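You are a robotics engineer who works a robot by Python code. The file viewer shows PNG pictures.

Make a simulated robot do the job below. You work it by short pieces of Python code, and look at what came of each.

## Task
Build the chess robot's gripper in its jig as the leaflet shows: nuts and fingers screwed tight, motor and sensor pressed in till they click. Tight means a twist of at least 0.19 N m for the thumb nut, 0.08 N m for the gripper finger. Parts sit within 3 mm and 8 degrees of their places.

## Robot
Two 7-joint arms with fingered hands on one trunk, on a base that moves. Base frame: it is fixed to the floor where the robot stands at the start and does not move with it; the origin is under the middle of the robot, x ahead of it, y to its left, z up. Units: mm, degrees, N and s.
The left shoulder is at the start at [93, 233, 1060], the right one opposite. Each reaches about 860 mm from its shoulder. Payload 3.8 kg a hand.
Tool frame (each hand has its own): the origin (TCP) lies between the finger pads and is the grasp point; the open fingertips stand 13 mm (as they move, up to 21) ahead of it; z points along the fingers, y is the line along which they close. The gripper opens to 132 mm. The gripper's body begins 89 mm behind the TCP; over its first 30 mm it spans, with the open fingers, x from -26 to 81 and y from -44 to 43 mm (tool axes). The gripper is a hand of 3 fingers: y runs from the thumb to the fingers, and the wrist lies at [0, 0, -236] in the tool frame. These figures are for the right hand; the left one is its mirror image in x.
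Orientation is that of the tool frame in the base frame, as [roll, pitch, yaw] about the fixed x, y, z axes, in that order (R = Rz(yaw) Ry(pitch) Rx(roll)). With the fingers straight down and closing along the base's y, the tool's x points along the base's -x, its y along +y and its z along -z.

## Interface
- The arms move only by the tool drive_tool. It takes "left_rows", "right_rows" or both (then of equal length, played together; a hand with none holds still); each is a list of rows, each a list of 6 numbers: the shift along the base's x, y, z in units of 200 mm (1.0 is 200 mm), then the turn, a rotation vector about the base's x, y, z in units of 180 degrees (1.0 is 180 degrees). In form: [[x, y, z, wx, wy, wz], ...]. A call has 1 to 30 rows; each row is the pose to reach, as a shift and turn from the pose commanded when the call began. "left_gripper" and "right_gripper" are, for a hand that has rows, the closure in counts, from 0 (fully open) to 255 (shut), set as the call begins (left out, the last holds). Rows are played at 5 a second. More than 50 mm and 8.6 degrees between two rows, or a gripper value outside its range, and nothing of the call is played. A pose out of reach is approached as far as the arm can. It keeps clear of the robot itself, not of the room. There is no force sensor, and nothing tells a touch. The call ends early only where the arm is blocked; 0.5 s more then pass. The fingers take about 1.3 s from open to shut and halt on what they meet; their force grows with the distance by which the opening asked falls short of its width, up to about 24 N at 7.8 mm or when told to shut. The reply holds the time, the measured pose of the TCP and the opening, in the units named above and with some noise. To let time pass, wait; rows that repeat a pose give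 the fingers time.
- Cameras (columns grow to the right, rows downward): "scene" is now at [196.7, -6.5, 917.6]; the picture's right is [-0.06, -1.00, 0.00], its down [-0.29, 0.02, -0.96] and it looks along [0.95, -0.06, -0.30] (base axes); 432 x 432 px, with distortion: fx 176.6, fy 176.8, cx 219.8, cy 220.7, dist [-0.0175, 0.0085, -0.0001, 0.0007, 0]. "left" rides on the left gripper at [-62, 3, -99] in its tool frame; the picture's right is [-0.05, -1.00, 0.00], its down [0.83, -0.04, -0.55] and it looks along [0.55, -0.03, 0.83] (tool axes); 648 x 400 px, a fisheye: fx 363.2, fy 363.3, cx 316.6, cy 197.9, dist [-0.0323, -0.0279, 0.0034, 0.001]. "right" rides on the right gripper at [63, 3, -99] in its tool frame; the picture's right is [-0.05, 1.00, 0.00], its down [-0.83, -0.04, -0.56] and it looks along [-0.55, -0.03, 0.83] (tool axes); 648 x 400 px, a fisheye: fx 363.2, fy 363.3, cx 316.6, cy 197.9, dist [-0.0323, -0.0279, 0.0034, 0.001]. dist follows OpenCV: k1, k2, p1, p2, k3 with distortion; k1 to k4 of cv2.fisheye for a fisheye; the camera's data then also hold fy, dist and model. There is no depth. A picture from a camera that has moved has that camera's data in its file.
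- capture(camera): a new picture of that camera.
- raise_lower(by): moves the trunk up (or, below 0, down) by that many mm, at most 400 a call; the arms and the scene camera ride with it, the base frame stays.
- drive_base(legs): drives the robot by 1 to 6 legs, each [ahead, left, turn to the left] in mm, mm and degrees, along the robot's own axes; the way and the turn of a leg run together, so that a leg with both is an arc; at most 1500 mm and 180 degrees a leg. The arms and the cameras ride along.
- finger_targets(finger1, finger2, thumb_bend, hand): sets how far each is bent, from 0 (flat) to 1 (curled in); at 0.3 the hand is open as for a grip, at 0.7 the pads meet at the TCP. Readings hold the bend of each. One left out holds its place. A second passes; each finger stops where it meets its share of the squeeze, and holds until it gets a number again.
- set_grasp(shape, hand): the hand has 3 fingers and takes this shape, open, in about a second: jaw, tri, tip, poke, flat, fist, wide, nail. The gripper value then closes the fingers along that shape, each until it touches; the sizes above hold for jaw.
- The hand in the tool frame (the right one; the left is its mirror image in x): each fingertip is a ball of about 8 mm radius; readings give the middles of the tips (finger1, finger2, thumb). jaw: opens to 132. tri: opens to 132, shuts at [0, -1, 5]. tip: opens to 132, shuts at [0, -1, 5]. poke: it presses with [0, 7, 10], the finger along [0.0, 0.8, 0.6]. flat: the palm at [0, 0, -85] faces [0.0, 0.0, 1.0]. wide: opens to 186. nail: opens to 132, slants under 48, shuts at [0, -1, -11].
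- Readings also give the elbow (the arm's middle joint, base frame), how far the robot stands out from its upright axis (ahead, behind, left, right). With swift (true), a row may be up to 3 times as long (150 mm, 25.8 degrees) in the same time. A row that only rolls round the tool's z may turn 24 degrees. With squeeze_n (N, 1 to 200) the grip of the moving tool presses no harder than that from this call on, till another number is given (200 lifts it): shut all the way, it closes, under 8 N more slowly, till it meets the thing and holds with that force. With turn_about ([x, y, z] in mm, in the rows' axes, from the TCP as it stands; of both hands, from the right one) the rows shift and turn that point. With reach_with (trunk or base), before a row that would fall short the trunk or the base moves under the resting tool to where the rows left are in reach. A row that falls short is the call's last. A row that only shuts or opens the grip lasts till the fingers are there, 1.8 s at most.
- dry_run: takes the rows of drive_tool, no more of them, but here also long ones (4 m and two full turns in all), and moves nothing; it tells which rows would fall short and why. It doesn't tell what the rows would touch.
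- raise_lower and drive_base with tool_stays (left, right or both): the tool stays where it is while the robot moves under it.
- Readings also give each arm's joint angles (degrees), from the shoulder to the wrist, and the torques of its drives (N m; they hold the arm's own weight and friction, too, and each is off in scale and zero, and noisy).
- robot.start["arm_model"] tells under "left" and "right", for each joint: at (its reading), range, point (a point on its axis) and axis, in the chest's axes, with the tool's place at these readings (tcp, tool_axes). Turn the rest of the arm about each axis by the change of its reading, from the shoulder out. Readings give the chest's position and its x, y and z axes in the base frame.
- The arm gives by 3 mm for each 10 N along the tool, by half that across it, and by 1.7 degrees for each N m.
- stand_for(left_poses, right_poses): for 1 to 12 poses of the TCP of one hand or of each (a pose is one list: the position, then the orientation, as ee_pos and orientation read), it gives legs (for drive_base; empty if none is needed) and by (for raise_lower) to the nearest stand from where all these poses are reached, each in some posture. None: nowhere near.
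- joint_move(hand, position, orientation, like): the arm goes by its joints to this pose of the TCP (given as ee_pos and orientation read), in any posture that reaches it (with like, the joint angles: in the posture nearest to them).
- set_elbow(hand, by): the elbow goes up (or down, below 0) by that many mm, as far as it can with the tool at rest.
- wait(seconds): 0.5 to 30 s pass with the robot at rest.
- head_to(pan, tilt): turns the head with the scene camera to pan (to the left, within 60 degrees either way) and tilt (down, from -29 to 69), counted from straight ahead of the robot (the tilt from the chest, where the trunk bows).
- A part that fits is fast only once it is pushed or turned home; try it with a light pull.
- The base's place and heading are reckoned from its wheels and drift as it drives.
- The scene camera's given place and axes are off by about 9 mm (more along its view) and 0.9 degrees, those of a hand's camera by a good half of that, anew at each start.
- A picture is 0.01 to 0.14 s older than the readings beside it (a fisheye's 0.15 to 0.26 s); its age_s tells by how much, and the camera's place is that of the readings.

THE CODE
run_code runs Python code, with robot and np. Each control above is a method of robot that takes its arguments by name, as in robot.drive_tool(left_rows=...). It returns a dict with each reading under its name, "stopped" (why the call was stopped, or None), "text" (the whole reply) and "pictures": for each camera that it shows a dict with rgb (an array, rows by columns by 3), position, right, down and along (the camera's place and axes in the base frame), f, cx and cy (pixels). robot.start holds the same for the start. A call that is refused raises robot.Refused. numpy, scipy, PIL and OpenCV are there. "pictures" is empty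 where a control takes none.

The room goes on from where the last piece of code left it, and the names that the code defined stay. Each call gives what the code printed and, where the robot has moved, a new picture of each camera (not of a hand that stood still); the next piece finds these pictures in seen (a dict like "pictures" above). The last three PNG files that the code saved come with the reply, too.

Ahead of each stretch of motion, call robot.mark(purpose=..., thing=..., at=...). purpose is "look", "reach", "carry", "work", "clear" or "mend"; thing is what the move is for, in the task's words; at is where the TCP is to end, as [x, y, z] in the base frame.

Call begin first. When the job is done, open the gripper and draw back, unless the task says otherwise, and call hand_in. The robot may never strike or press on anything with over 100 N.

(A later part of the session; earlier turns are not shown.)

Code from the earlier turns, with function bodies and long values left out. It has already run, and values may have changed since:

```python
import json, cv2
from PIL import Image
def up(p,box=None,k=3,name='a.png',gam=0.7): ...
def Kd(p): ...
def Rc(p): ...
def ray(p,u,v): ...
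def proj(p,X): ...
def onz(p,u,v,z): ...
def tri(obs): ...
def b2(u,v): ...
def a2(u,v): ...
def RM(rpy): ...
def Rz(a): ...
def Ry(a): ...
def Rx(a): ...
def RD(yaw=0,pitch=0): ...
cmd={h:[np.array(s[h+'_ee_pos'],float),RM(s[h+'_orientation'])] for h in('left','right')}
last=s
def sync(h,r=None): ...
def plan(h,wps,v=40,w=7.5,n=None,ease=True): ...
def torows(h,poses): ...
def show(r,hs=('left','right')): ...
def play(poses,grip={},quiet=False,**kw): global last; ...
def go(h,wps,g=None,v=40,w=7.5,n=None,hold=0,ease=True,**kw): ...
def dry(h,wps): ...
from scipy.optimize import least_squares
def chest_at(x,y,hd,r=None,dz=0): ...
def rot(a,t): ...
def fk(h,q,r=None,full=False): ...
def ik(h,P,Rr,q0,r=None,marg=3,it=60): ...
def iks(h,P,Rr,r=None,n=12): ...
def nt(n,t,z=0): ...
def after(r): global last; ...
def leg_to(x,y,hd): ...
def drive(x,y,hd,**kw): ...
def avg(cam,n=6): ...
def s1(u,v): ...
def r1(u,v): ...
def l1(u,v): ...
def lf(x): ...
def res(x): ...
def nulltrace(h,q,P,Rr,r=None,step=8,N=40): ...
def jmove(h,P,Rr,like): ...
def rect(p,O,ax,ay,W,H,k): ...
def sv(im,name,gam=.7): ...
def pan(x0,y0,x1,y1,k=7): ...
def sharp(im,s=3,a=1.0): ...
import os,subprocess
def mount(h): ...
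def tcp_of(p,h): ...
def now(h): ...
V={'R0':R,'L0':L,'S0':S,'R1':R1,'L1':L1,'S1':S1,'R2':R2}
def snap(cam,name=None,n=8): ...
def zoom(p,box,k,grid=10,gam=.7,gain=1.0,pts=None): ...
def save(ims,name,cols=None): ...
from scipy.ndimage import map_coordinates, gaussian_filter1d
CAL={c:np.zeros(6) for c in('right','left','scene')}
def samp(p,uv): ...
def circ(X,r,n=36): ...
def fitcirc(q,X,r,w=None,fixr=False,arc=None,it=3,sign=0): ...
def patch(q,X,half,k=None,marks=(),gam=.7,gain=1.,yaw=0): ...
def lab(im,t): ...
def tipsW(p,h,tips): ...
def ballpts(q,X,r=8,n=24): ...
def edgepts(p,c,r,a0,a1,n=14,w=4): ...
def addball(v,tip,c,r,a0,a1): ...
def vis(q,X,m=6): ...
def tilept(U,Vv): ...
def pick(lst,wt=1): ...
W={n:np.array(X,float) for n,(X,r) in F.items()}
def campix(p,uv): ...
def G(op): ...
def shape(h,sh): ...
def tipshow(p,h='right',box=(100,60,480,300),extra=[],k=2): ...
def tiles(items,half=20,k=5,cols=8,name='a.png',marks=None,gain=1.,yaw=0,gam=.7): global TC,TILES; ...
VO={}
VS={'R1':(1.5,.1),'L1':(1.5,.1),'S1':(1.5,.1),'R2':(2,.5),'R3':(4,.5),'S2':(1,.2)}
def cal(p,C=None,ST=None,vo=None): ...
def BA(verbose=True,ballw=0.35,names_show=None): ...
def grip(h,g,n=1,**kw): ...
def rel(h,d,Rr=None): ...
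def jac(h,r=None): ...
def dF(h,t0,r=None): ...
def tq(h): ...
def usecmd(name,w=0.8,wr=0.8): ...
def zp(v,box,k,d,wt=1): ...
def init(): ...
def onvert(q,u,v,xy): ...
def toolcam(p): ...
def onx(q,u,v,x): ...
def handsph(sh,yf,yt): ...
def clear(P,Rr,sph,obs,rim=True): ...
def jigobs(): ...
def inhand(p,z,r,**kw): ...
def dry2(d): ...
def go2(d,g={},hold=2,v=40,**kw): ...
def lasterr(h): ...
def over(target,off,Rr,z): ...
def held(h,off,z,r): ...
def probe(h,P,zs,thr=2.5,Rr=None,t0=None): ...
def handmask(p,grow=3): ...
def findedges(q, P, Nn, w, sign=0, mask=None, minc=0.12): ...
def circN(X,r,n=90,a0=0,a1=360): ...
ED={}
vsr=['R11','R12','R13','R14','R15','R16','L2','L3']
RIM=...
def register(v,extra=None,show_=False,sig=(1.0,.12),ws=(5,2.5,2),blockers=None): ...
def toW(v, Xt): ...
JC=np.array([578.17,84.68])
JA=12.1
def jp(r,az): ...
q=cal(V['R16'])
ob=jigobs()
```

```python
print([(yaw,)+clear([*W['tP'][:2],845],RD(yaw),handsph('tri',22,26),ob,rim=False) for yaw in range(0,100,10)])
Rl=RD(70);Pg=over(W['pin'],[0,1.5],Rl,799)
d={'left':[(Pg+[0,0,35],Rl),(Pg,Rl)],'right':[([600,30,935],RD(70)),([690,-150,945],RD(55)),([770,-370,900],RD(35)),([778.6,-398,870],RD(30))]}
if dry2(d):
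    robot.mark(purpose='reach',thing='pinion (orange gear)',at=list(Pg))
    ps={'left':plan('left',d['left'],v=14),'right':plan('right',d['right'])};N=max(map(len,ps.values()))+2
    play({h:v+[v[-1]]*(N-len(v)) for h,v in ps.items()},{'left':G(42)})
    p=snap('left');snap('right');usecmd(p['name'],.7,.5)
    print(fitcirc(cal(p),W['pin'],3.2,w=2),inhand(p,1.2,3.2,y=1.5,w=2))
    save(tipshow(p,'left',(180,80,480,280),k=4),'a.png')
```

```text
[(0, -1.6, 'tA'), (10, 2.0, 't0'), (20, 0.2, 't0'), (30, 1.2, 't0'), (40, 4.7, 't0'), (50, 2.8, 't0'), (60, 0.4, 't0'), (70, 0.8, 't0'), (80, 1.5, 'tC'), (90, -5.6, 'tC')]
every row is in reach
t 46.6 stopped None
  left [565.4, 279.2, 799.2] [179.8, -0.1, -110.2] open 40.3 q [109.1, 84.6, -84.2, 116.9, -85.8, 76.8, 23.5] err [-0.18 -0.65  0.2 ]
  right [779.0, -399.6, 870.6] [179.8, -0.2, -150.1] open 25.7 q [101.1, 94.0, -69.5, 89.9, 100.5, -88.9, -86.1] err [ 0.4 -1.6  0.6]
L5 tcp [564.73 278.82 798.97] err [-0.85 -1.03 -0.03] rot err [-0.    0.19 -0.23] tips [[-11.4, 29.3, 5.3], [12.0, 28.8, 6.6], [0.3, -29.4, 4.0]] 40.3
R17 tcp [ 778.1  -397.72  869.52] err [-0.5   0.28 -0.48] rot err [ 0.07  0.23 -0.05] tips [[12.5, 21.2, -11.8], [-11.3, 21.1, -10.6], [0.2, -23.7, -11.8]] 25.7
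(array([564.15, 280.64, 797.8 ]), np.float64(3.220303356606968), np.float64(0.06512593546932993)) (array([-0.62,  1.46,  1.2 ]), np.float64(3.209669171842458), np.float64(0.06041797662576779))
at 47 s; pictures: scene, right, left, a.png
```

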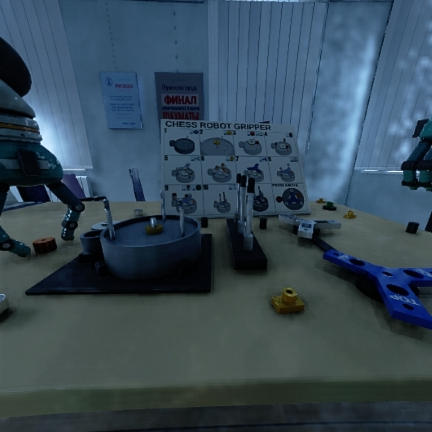

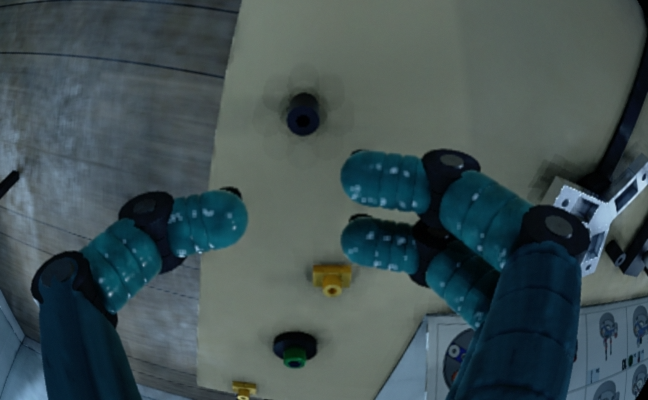

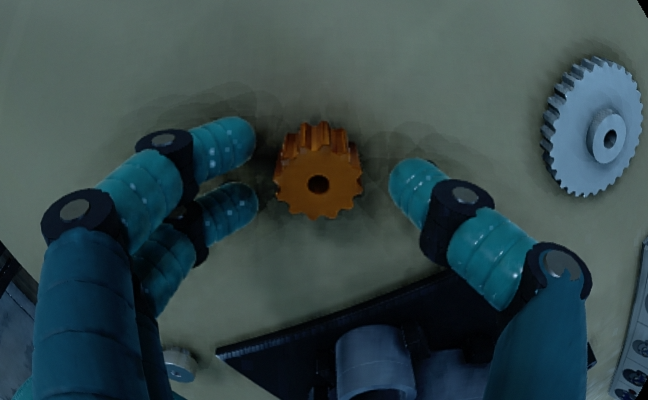

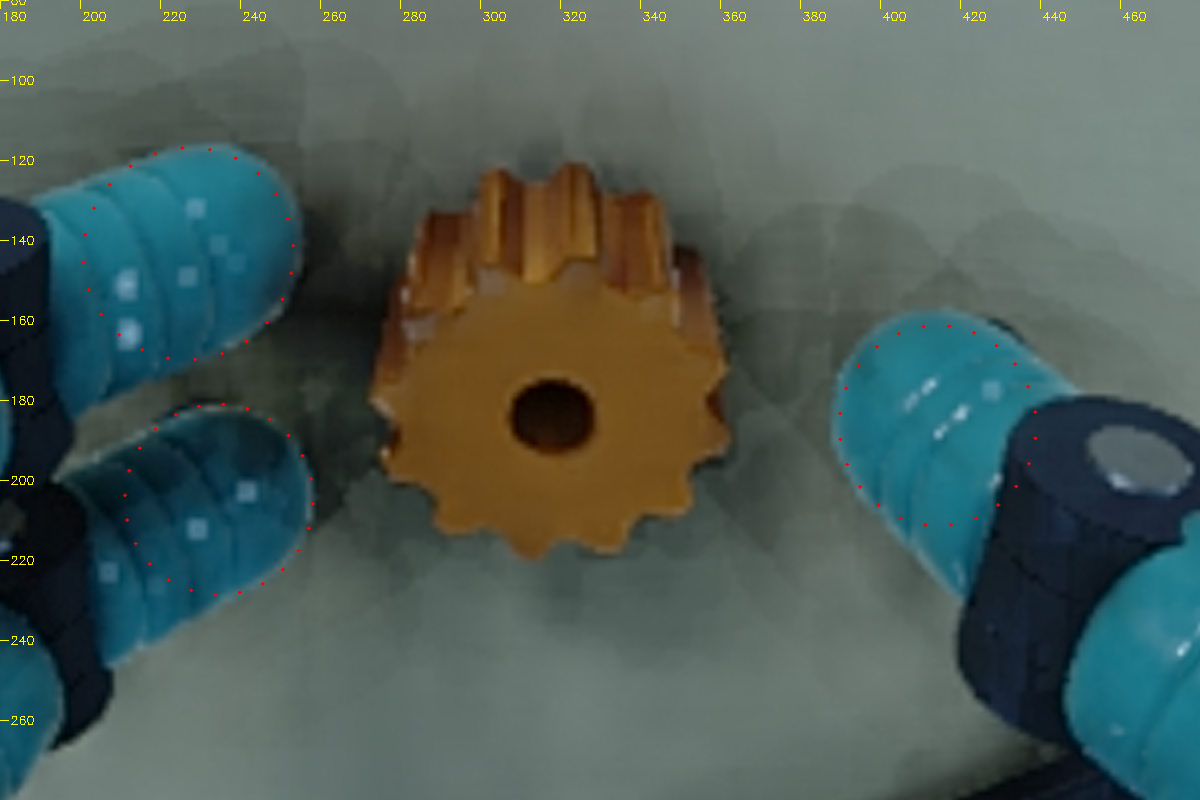

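```python
grip('left',255,squeeze_n=10,n=2);print(last['left_fingertips'])
p=snap('left');X,r_,e=inhand(p,1.2,3.2,y=1.5,w=3);print(X,r_,e)
Rp=RD(42);off=X[:2].copy();Pp=over(W['tP'],off,Rp,868)
wp=[rel('left',[0,0,40]),([568,230,905],RD(65)),([595,110,912],RD(48)),(Pp+[0,0,28],Rp),(Pp,Rp)]
if dry2({'left':wp}) and abs(r_-3.2)<.3:
    robot.mark(purpose='carry',thing='pinion (orange gear)',at=[607,53,845])
    go('left',wp,v=32,hold=2)
    p=snap('left');v=p['name'];usecmd(v,.6,.5);snap('scene')
    Image.fromarray(register(v,show_=True)).save('a.png')
    X,r_,e=inhand(p,1.2,3.2,y=1.5,w=2);print(X,r_,e,toW(v,X),toW(v,X+[0,0,18]),W['tP'])
```

```text
t 48.2 stopped None
  left [565.4, 279.2, 799.2] [179.9, -0.1, -110.2] open 17.8 q [109.1, 84.6, -84.2, 116.9, -85.8, 76.8, 23.5] err [-0.18 -0.65  0.2 ]
[[-12.5, 15.2, 5.0], [12.5, 15.8, 5.3], [0.5, -16.5, 4.8]]
L6 tcp [564.74 278.82 798.96] err [-0.84 -1.03 -0.04] rot err [-0.    0.19 -0.24] tips [[-12.5, 15.2, 5.0], [12.5, 15.8, 5.3], [0.5, -16.5, 4.8]] 17.8
[0.05 1.18 1.2 ] 3.2886570736125225 0.07166697598819316
every row is in reach
t 51.1 stopped None
  left [608.3, 51.1, 868.1] [-179.9, -0.2, -138.2] open 17.2 q [124.9, 50.3, -80.4, 107.1, -78.8, 85.7, 22.7] err [-0.01 -0.85  0.1 ]
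L7 tcp [607.27  50.47 868.05] err [-1.04 -1.48  0.05] rot err [-0.26  0.06 -0.35] tips [[-12.5, 15.2, 5.0], [12.5, 15.8, 5.3], [0.5, -16.5, 4.8]] 17.2
S10
L7 reg [-0.64  0.19  0.33  0.03  0.01 -0.  ] n 97 med px 0.23
[-0.11  1.43  1.2 ] 3.2387047856791953 0.05421311068508379 [606.37  52.74 867.13] [606.36  52.71 849.13] [607.49  52.79 840.56]
at 51 s; pictures: scene, left, a.png
```

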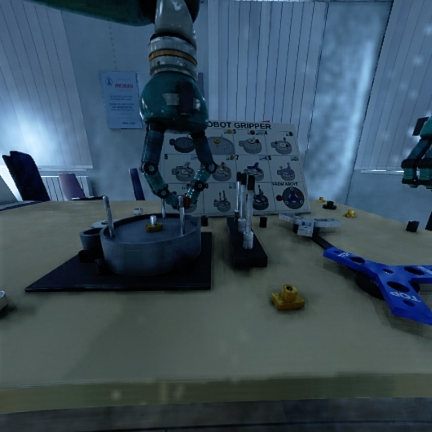

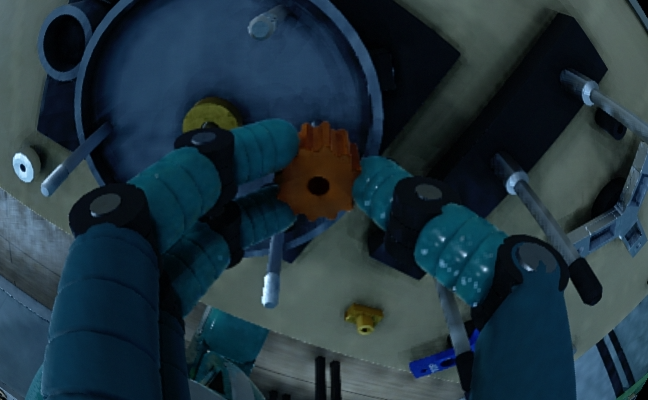

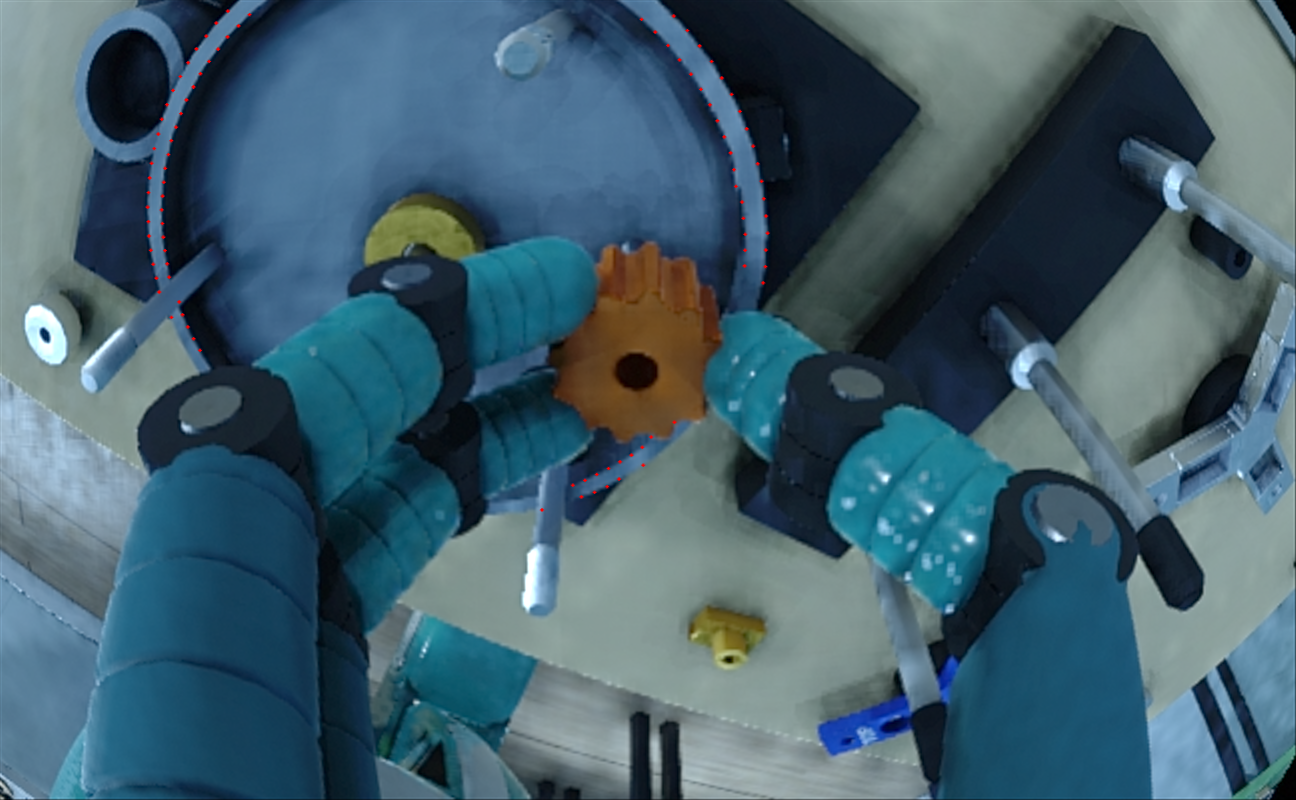

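```python
tiles([(n,v) for n in('tA','tB','tC')],half=8,k=14,cols=3,name='a.png')
q=toolcam(p);save(zoom(p,(260,105,380,235),7,10,pts=proj(q,np.vstack([circ(X,13.4,56),circ(X+[0,0,18],13.4,56),circ(X,3.2)]))),'b.png')
print(fitcirc(cal(p),W['tA'],2.2,w=.8),W['tA'])
```

```text
(array([631.33,  96.55, 875.8 ]), np.float64(2.4964579901798234), np.float64(0.06930243738592237)) [631.54  96.6  875.8 ]
at 51 s; pictures: a.png, b.png
```

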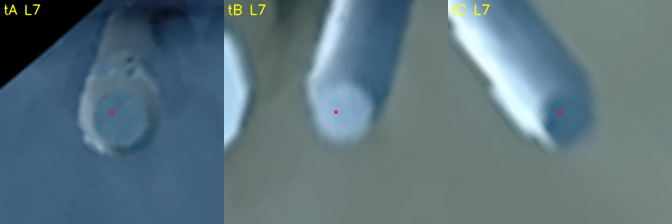

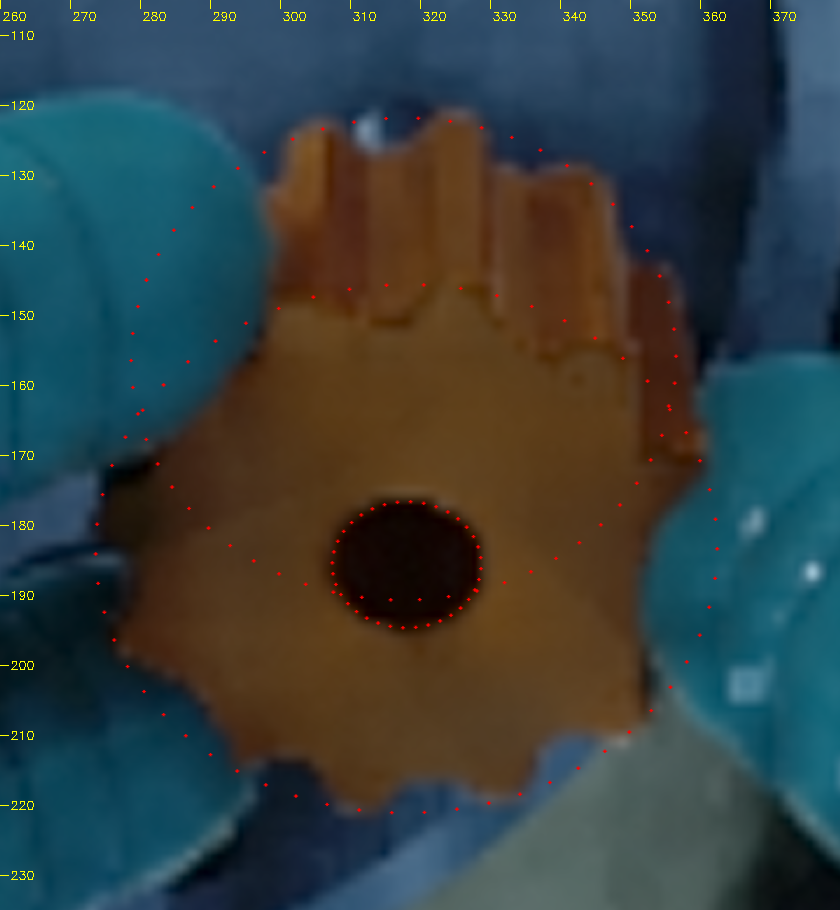

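```python
Pp=cmd['left'][0]+[0.9,-0.2,0]
go('left',[([Pp[0],Pp[1],862],None)],v=5,quiet=True);t0=tq('left')
ok=probe('left',Pp,[858,855],t0=t0)
p=snap('left');X2,r_,e=inhand(p,1.2,3.2,y=1.5,w=2);print(X2,r_)
if ok and np.abs(X2-X).max()<.8:
    go('left',[([Pp[0],Pp[1],845],None)],v=5,quiet=True,hold=1);print(dF('left',t0))
    p=snap('left');print(inhand(p,1.2,3.2,y=1.5,w=2))
save(zoom(p,(260,105,380,235),7,10),'b.png')
```

```text
z 858 F 0.5 read [ 0.29 -0.45 -0.4 ] cam [-0.29 -1.03 -0.15]
z 855 F -0.5 read [0.29 1.45 1.6 ] cam [ 0.19 -0.32 -0.01]
L8 tcp [609.41  51.43 854.99] err [ 0.19 -0.32 -0.01] rot err [-0.29  0.08 -0.25] tips [[-12.5, 15.2, 5.0], [12.5, 15.8, 5.3], [0.5, -16.5, 4.8]] 17.2
[-0.11  1.59  1.2 ] 3.279959949304649
-0.4596965882361433
L9 tcp [608.79  50.73 845.04] err [-0.42 -1.01  0.04] rot err [-0.27  0.17 -0.33] tips [[-12.1, 16.0, 5.3], [12.5, 15.8, 5.3], [0.5, -16.5, 4.8]] 17.2
(array([-0.12,  1.59,  1.2 ]), np.float64(3.3076404258913708), np.float64(0.052438301765848336))
at 54 s; pictures: scene, left, b.png
```

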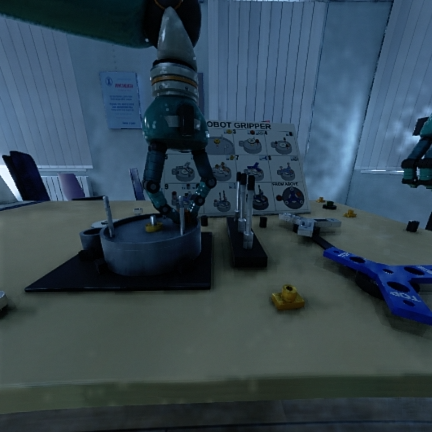

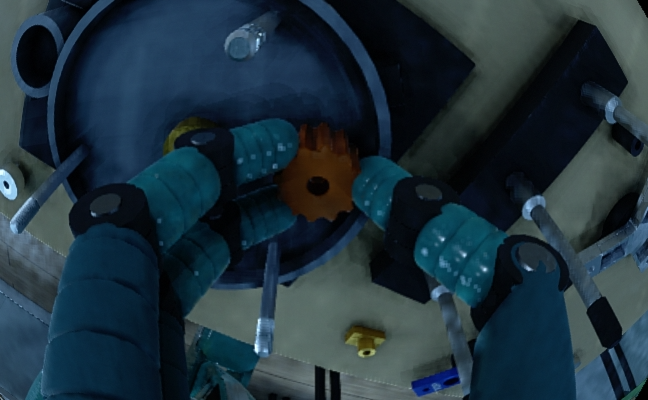

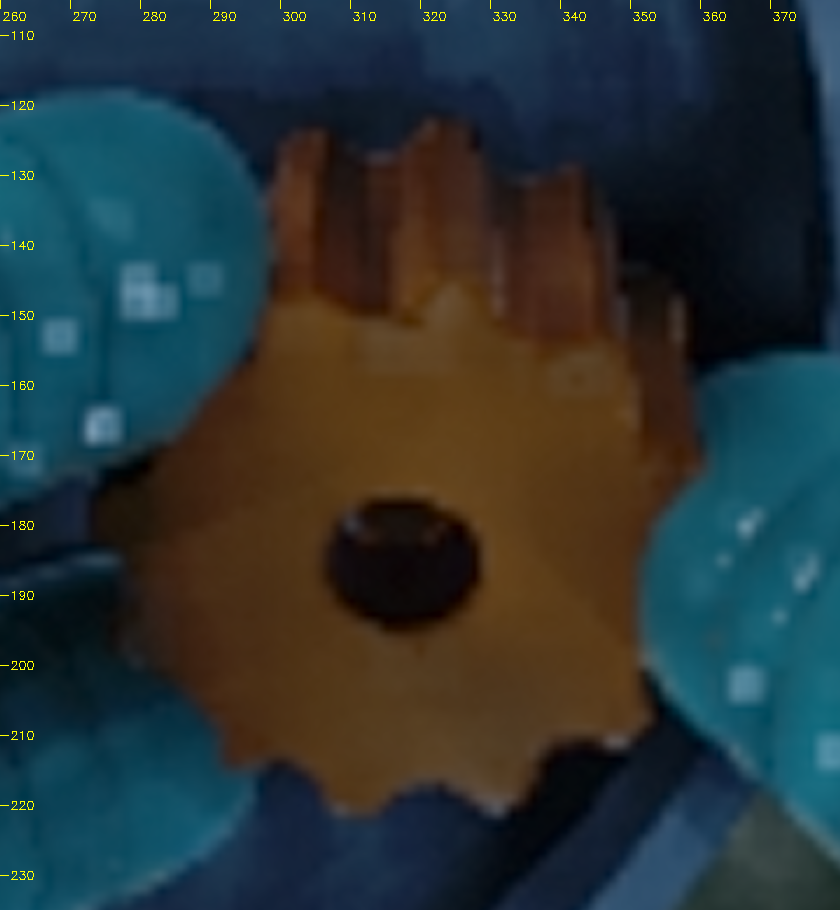

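```python
go('left',[rel('left',[0,0,-1.5])],quiet=True)
robot.mark(purpose='clear',thing='pinion (orange gear)',at=[609,52,900])
grip('left',G(29),quiet=True,squeeze_n=200);print(last['left_fingertips'])
ob=jigobs();ob['tP']=(*W['tP'][:2],13.4,840)
print([(yaw,)+clear([*JC,829],RD(yaw),handsph('nail',41,43),ob,rim=False) for yaw in range(-60,150,5)])
go('left',[rel('left',[0,0,55]),([640,150,915],RD(50)),([679,265,850],RD(55))],v=35,hold=1)
robot.mark(purpose='reach',thing='white gear',at=[679,265,785])
shape('left','nail')
go('left',[([679,265,812],RD(55))],g=G(72),v=12,hold=3)
p=snap('left');usecmd(p['name'],.6,.5);q=cal(p)
print(fitcirc(q,W['gear'],11,w=2),fitcirc(q,W['gear'],4,w=1.5))
save(tipshow(p,'left',(80,60,560,320),k=3),'a.png')
save(zoom(snap('scene'),(70,180,220,280),8,10,gain=1.4),'b.png')
```

```text
[[-12.2, 22.0, 5.0], [12.0, 22.1, 4.8], [-0.5, -23.1, 5.0]]
[(-60, -7.8, 'tA'), (-55, -3.1, 'tA'), (-50, 1.2, 'tA'), (-45, 5.6, 'tA'), (-40, 6.9, 'tC'), (-35, 2.4, 'tC'), (-30, -2.3, 'tC'), (-25, -7.0, 'tC'), (-20, -11.5, 'tC'), (-15, -10.3, 'tC'), (-10, -5.6, 'tC'), (-5, -0.9, 'tC'), (0, 3.8, 'tC'), (5, 5.2, 'tP'), (10, 1.6, 'tP'), (15, -2.0, 'tP'), (20, -5.7, 'tP'), (25, -9.4, 'tP'), (30, -13.1, 'tP'), (35, -16.9, 'tP'), (40, -20.6, 'tP'), (45, -20.8, 'tP'), (50, -17.0, 'tP'), (55, -13.3, 'tP'), (60, -9.5, 'tP'), (65, -5.8, 'tP'), (70, -2.1, 'tP'), (75, 1.5, 'tP'), (80, 5.1, 'tP'), (85, 3.3, 'tA'), (90, -1.4, 'tA'), (95, -6.2, 'tA'), (100, -11.0, 'tA'), (105, -11.2, 'tA'), (110, -6.4, 'tA'), (115, -1.6, 'tA'), (120, 3.1, 'tA'), (125, 7.7, 'tA'), (130, 4.8, 'tC'), (135, 0.4, 'tC'), (140, -3.9, 'tC'), (145, -8.4, 'tC')]
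t 58.2 stopped None
  left [679.5, 265.7, 849.2] [180.0, -0.1, -125.5] open 29.2 q [116.4, 68.4, -81.8, 89.8, -80.7, 85.9, -1.4] err [ 0.5  0.7 -0.8]
t 61.1 stopped None
  left [677.6, 264.4, 812.4] [179.8, -0.1, -125.0] open 71.8 q [112.8, 67.4, -82.7, 90.2, -83.1, 82.1, -0.3] err [-1.4 -0.6  0.4]
L10 tcp [678.8  263.61 811.87] err [-0.2  -1.39 -0.13] rot err [-0.02  0.1   0.14] tips [[-12.0, 43.0, 5.5], [12.1, 43.5, 4.8], [0.4, -44.0, 3.6]] 71.8
(array([680.4 , 264.7 , 792.77]), np.float64(10.995910756865591), np.float64(0.049742754204611155)) (array([680.31, 264.68, 792.77]), np.float64(4.097430628389893), np.float64(0.05278930744001269))
S11
at 61 s; pictures: scene, left, a.png, b.png
```

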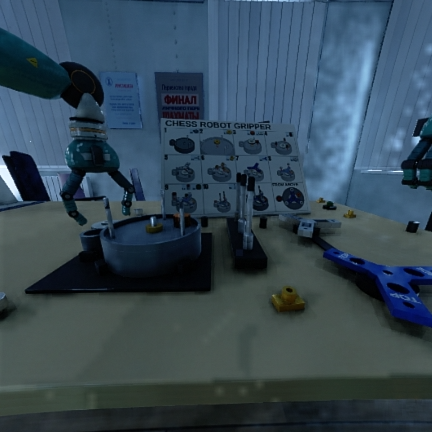

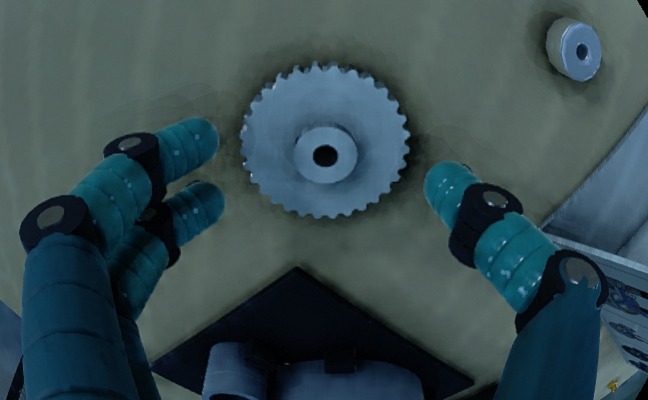

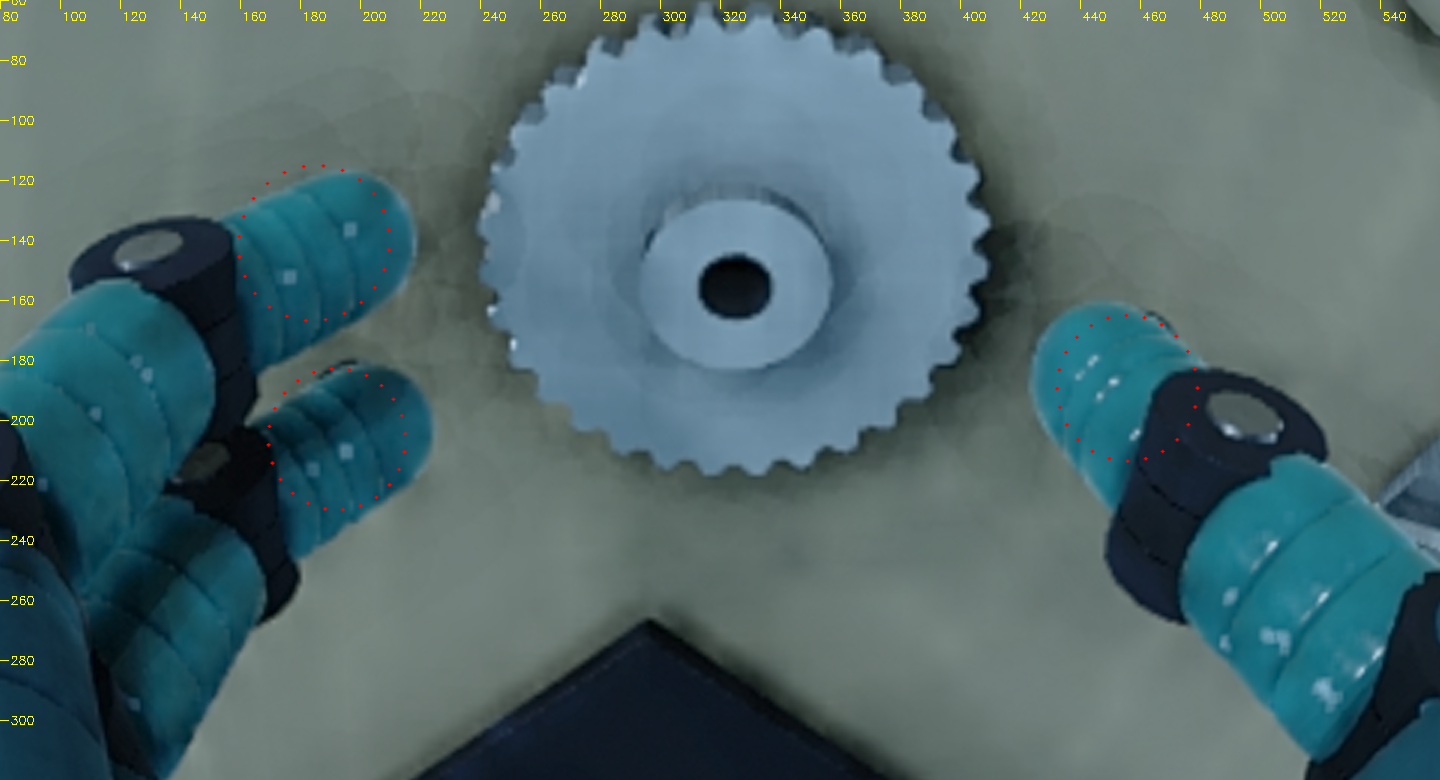

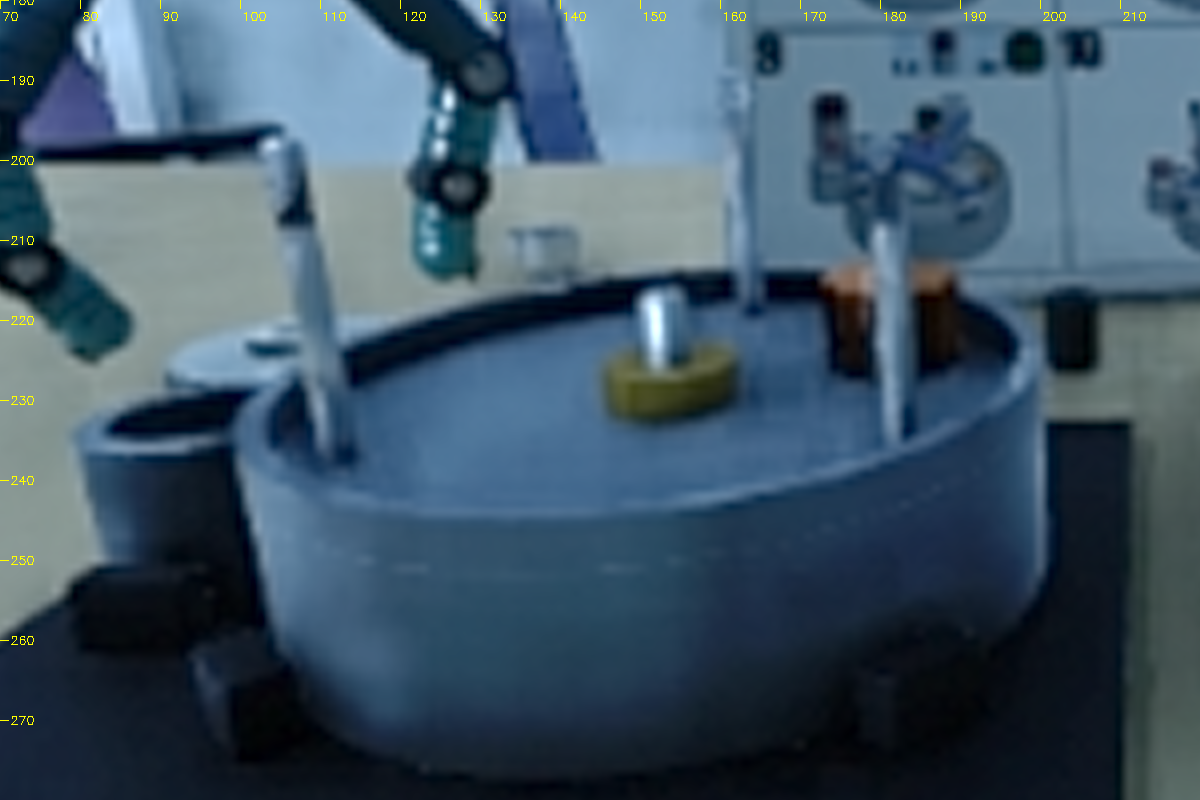

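```python
Xg=np.array([680.3,264.7]);shape('left','jaw')
Rl=RD(55);Pg=over(Xg,[0,0.3],Rl,796)
go('left',[(Pg+[0,0,9],Rl),(Pg,Rl)],g=G(72),v=3,hold=2,quiet=True);t0=tq('left');print(last['left_fingertips'])
probe('left',Pg,[794,792.8,791.8,790.8,789.8],thr=2.0,t0=t0)
p=snap('left');print(inhand(p,0,11,w=2),inhand(p,0,4.1,w=2))
save(tipshow(p,'left',(120,80,520,300),k=4),'a.png')
```

```text
[[-11.9, 44.3, 4.9], [11.7, 44.3, 5.0], [0.0, -45.0, 4.0]]
z 794 F 0.9 read [ 0.25 -0.13  0.3 ] cam [ 1.19 -0.74  0.21]
z 792.8 F 4.3 read [ 0.45 -0.23  1.3 ] cam [ 1.41 -0.9   1.16]
L11 tcp [681.96 263.63 793.96] err [ 1.41 -0.9   1.16] rot err [0.03 0.15 0.08] tips [[-11.9, 44.3, 4.9], [11.7, 44.3, 5.0], [0.0, -45.0, 4.0]] 71.8
(array([-1.45,  0.85,  0.  ]), np.float64(10.825748075453651), np.float64(0.05165657785846395)) (array([-1.4,  0.9,  0. ]), np.float64(4.043627011335627), np.float64(0.04720792835267998))
at 66 s; pictures: scene, left, a.png
```

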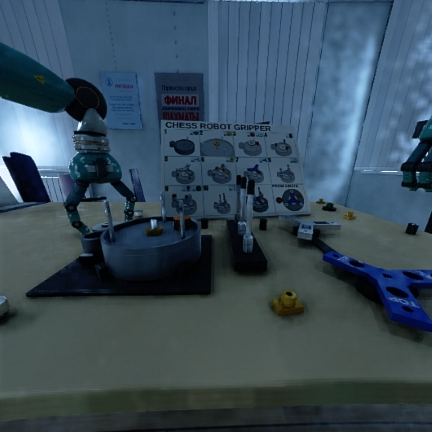

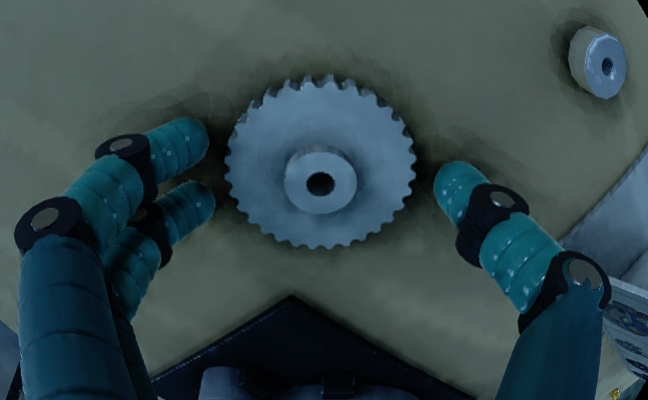

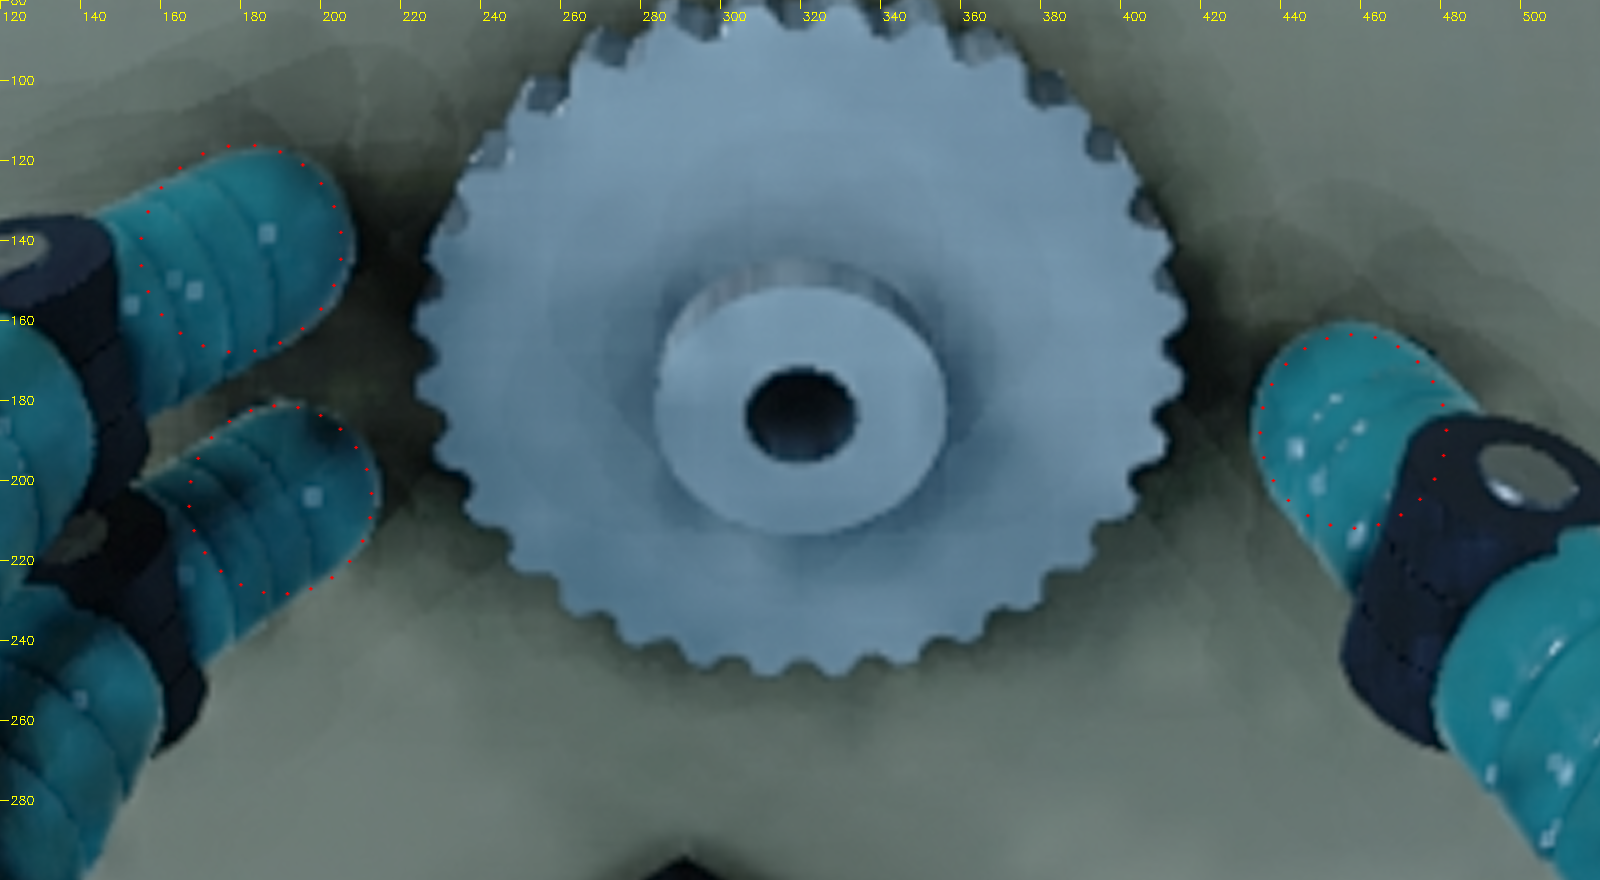

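```python
go('left',[rel('left',[0,0,.5])],g=255,squeeze_n=5,hold=6,quiet=True);print(last['left_fingertips'],last['left_opening'])
p=snap('left');a=tipshow(p,'left',(170,60,480,280),k=3);print(inhand(p,1.7,11,w=2))
robot.mark(purpose='carry',thing='white gear',at=[578,85,844])
go('left',[rel('left',[0,0,24])],v=8,ease=False,hold=1)
p=snap('left');b=tipshow(p,'left',(170,60,480,280),k=3);save([a,b],'a.png');print(inhand(p,1.7,11,w=2))
```

```text
[[-12.5, 35.3, 5.0], [12.4, 33.5, 5.2], [-0.1, -33.3, 4.4]] 50.8
L12 tcp [682.01 263.49 794.09] err [ 1.47 -1.04  0.79] rot err [0.01 0.18 0.1 ] tips [[-12.5, 35.3, 5.0], [12.4, 33.5, 5.2], [-0.1, -33.3, 4.4]] 50.8
(array([-0.68,  1.74,  1.7 ]), np.float64(11.051693585035265), np.float64(0.046781648190366926))
t 68.8 stopped None
  left [680.6, 264.7, 816.1] [179.8, -0.1, -125.0] open 50.8 q [112.9, 66.9, -83.0, 89.4, -82.9, 82.1, -0.6] err [ 0.05  0.17 -1.2 ]
L13 tcp [680.79 264.05 815.87] err [ 0.24 -0.47 -1.43] rot err [-0.05  0.04  0.13] tips [[-12.5, 35.3, 5.0], [12.4, 33.5, 5.2], [-0.1, -33.3, 4.4]] 50.8
(array([-0.76,  1.57,  1.7 ]), np.float64(11.02446805795946), np.float64(0.05797389136836102))
at 69 s; pictures: scene, left, a.png
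```

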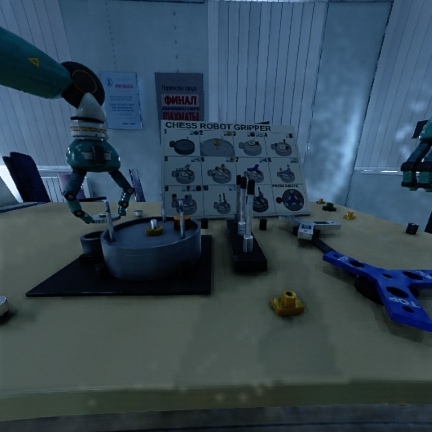

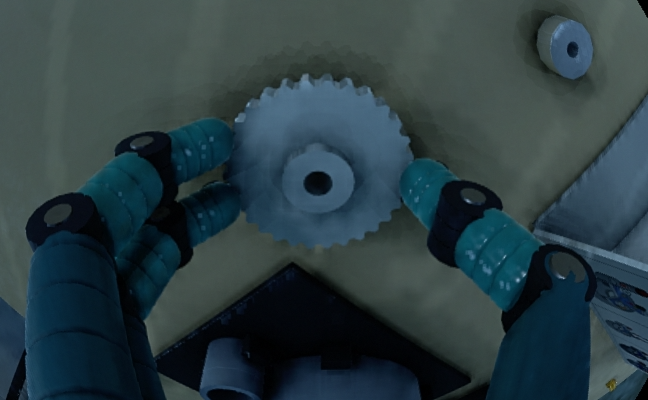

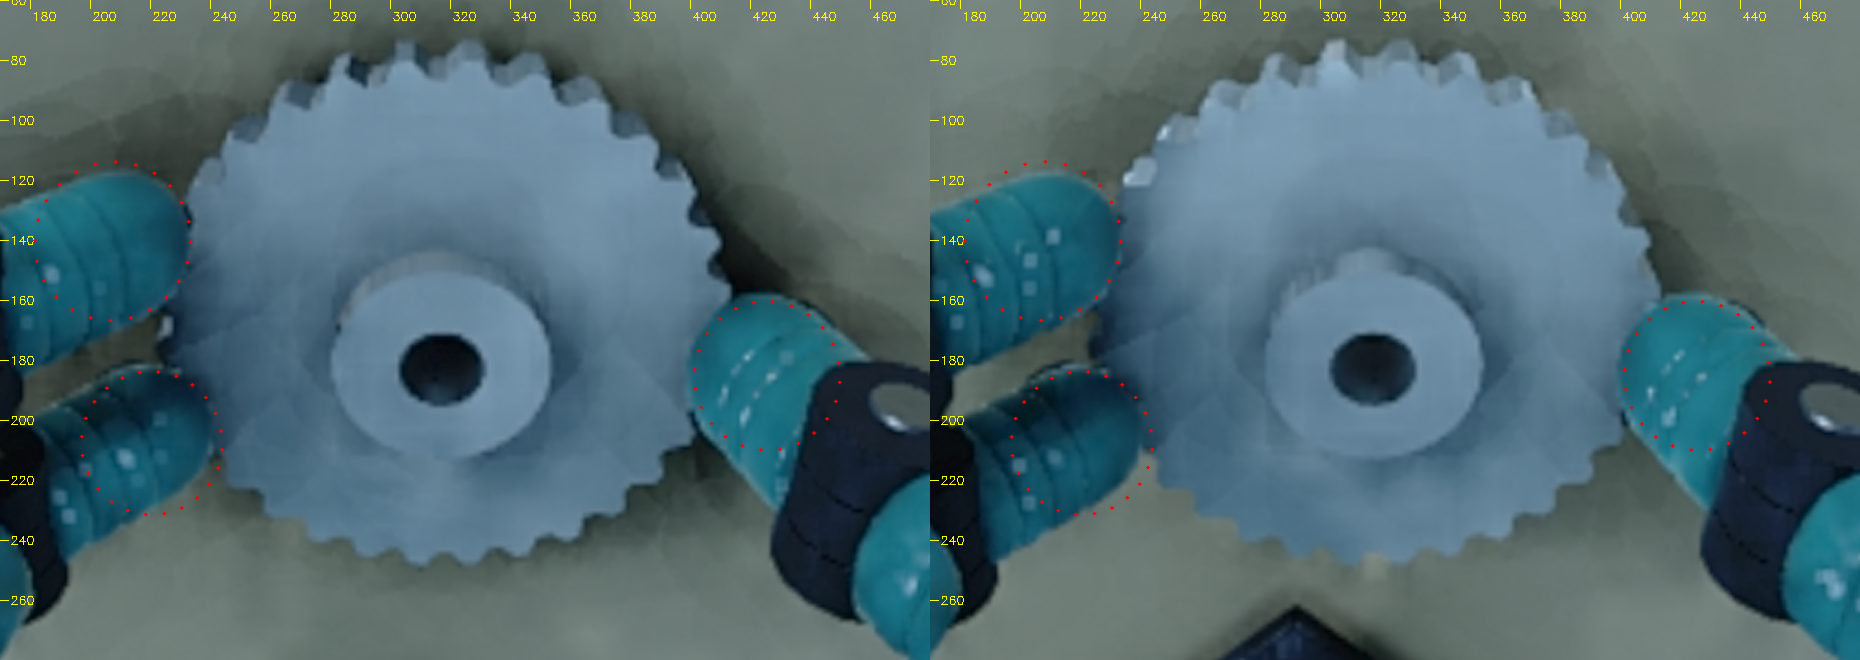

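```python
def teeth(q,X,r,a0,a1,Ns,fn):
    P,D=circN(X,r,400,a0,a1);a=np.radians(a0+(a1-a0)*(np.arange(400)+.5)/400);I=fn(samp(q,proj(q,P)));I=(I-gaussian_filter1d(I,60))*np.hanning(400)**.3
    out=[(abs((I*np.exp(1j*N*a)).mean()),N,np.degrees(np.angle((I*np.exp(1j*N*a)).sum()))/N) for N in Ns];return sorted(out)[::-1][:3]
Xh=inhand(p,1.7,11,w=2)[0];q=toolcam(p)
print('gear',teeth(q,Xh+[0,0,5],30.4,-65,65,range(28,40),lambda c:c[:,2]-c[:,0]))
print('gear all',teeth(toolcam(V['L11']),[-.25,.9,6.7],30.4,-110,110,range(28,40),lambda c:c[:,2]-c[:,0]))
print('pinion tool',teeth(toolcam(V['L5']),[-.62,1.46,1.2],12.6,-100,100,range(10,18),lambda c:c[:,0]-c[:,2]))
print('pinion tool',teeth(toolcam(V['L9']),[-.12,1.59,1.2],12.6,-50,50,[14],lambda c:c[:,0]-c[:,2]))
print([(yaw,)+clear([*JC,844],RD(yaw),handsph('tri',40,41),ob,rim=False) for yaw in list(range(-52,-30,4))+list(range(-4,16,4))+list(range(72,92,4))+list(range(116,136,4))])
```

```text
gear [(np.float64(6.660855353130152), 30, np.float64(2.559996643738544)), (np.float64(6.204509068624567), 31, np.float64(2.525054729412748)), (np.float64(5.313605398492532), 29, np.float64(2.640139334826377))]
gear all [(np.float64(6.342100024041694), 30, np.float64(2.446754198891942)), (np.float64(4.040127254487318), 29, np.float64(2.7555953071537966)), (np.float64(3.7375974992132233), 31, np.float64(2.020597289017007))]
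pinion tool [(np.float64(13.344980914712654), 12, np.float64(6.131978177579801)), (np.float64(10.13870294168925), 11, np.float64(6.765689771734353)), (np.float64(8.774644161843431), 13, np.float64(5.419269443221461))]
pinion tool [(np.float64(7.611618761899951), 14, np.float64(5.629065529002418))]
[(-52, -2.0, 'tA'), (-48, 1.6, 'tA'), (-44, 5.3, 'tA'), (-40, 5.4, 'tC'), (-36, 1.9, 'tC'), (-32, -1.6, 'tC'), (-4, -1.2, 'tC'), (0, 2.3, 'tC'), (4, 5.3, 'tP'), (8, 2.6, 'tP'), (12, -0.2, 'tP'), (72, -1.1, 'tP'), (76, 1.7, 'tP'), (80, 4.5, 'tP'), (84, 2.8, 'tA'), (88, -0.7, 'tA'), (116, -1.7, 'tA'), (120, 1.8, 'tA'), (124, 5.3, 'tA'), (128, 5.4, 'tC'), (132, 1.8, 'tC')]
at 69 s; pictures: none, as the robot has not moved
```

```python
Rp=RD(83);off=Xh[:2].copy();Pp=over(JC,off,Rp,880)
wp=[rel('left',[-5,-10,50]),([625,165,908],RD(70)),(Pp+[0,5,25],Rp),(Pp,Rp)]
if dry2({'left':wp}):
    go('left',wp,v=30,hold=2)
    p=snap('left');v=p['name'];usecmd(v,.6,.5)
    Xh=inhand(p,1.7,11,y=1.5,w=2)[0]
    Image.fromarray(register(v,show_=True,blockers=[toW(v,circ(Xh+[0,0,8],36))])).save('a.png')
    print(Xh,toW(v,Xh),toW(v,Xh+[0,0,13]),JC)
    tiles([(n,v) for n in('tA','tB','tC','tP')],half=16,k=10,cols=4,name='b.png',gain=1.3)
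```

```text
every row is in reach
t 71.4 stopped None
  left [580.5, 83.5, 880.4] [-180.0, 0.0, -97.2] open 50.7 q [125.9, 57.7, -81.4, 115.2, -77.0, 84.8, 64.4] err [ 0.87 -0.23  0.4 ]
L14 tcp [580.01  81.71 878.91] err [ 0.38 -2.02 -1.09] rot err [ 0.08 -0.06 -0.2 ] tips [[-12.5, 35.3, 5.0], [12.4, 33.5, 5.2], [-0.1, -33.3, 4.4]] 50.7
L14 reg [-1.01  0.08  0.47 -0.    0.02 -0.01] n 67 med px 0.21
[-0.76  1.59  1.7 ] [577.26  83.96 878.33] [577.26  83.97 865.33] [578.17  84.68]
at 71 s; pictures: scene, left, a.png, b.png
```

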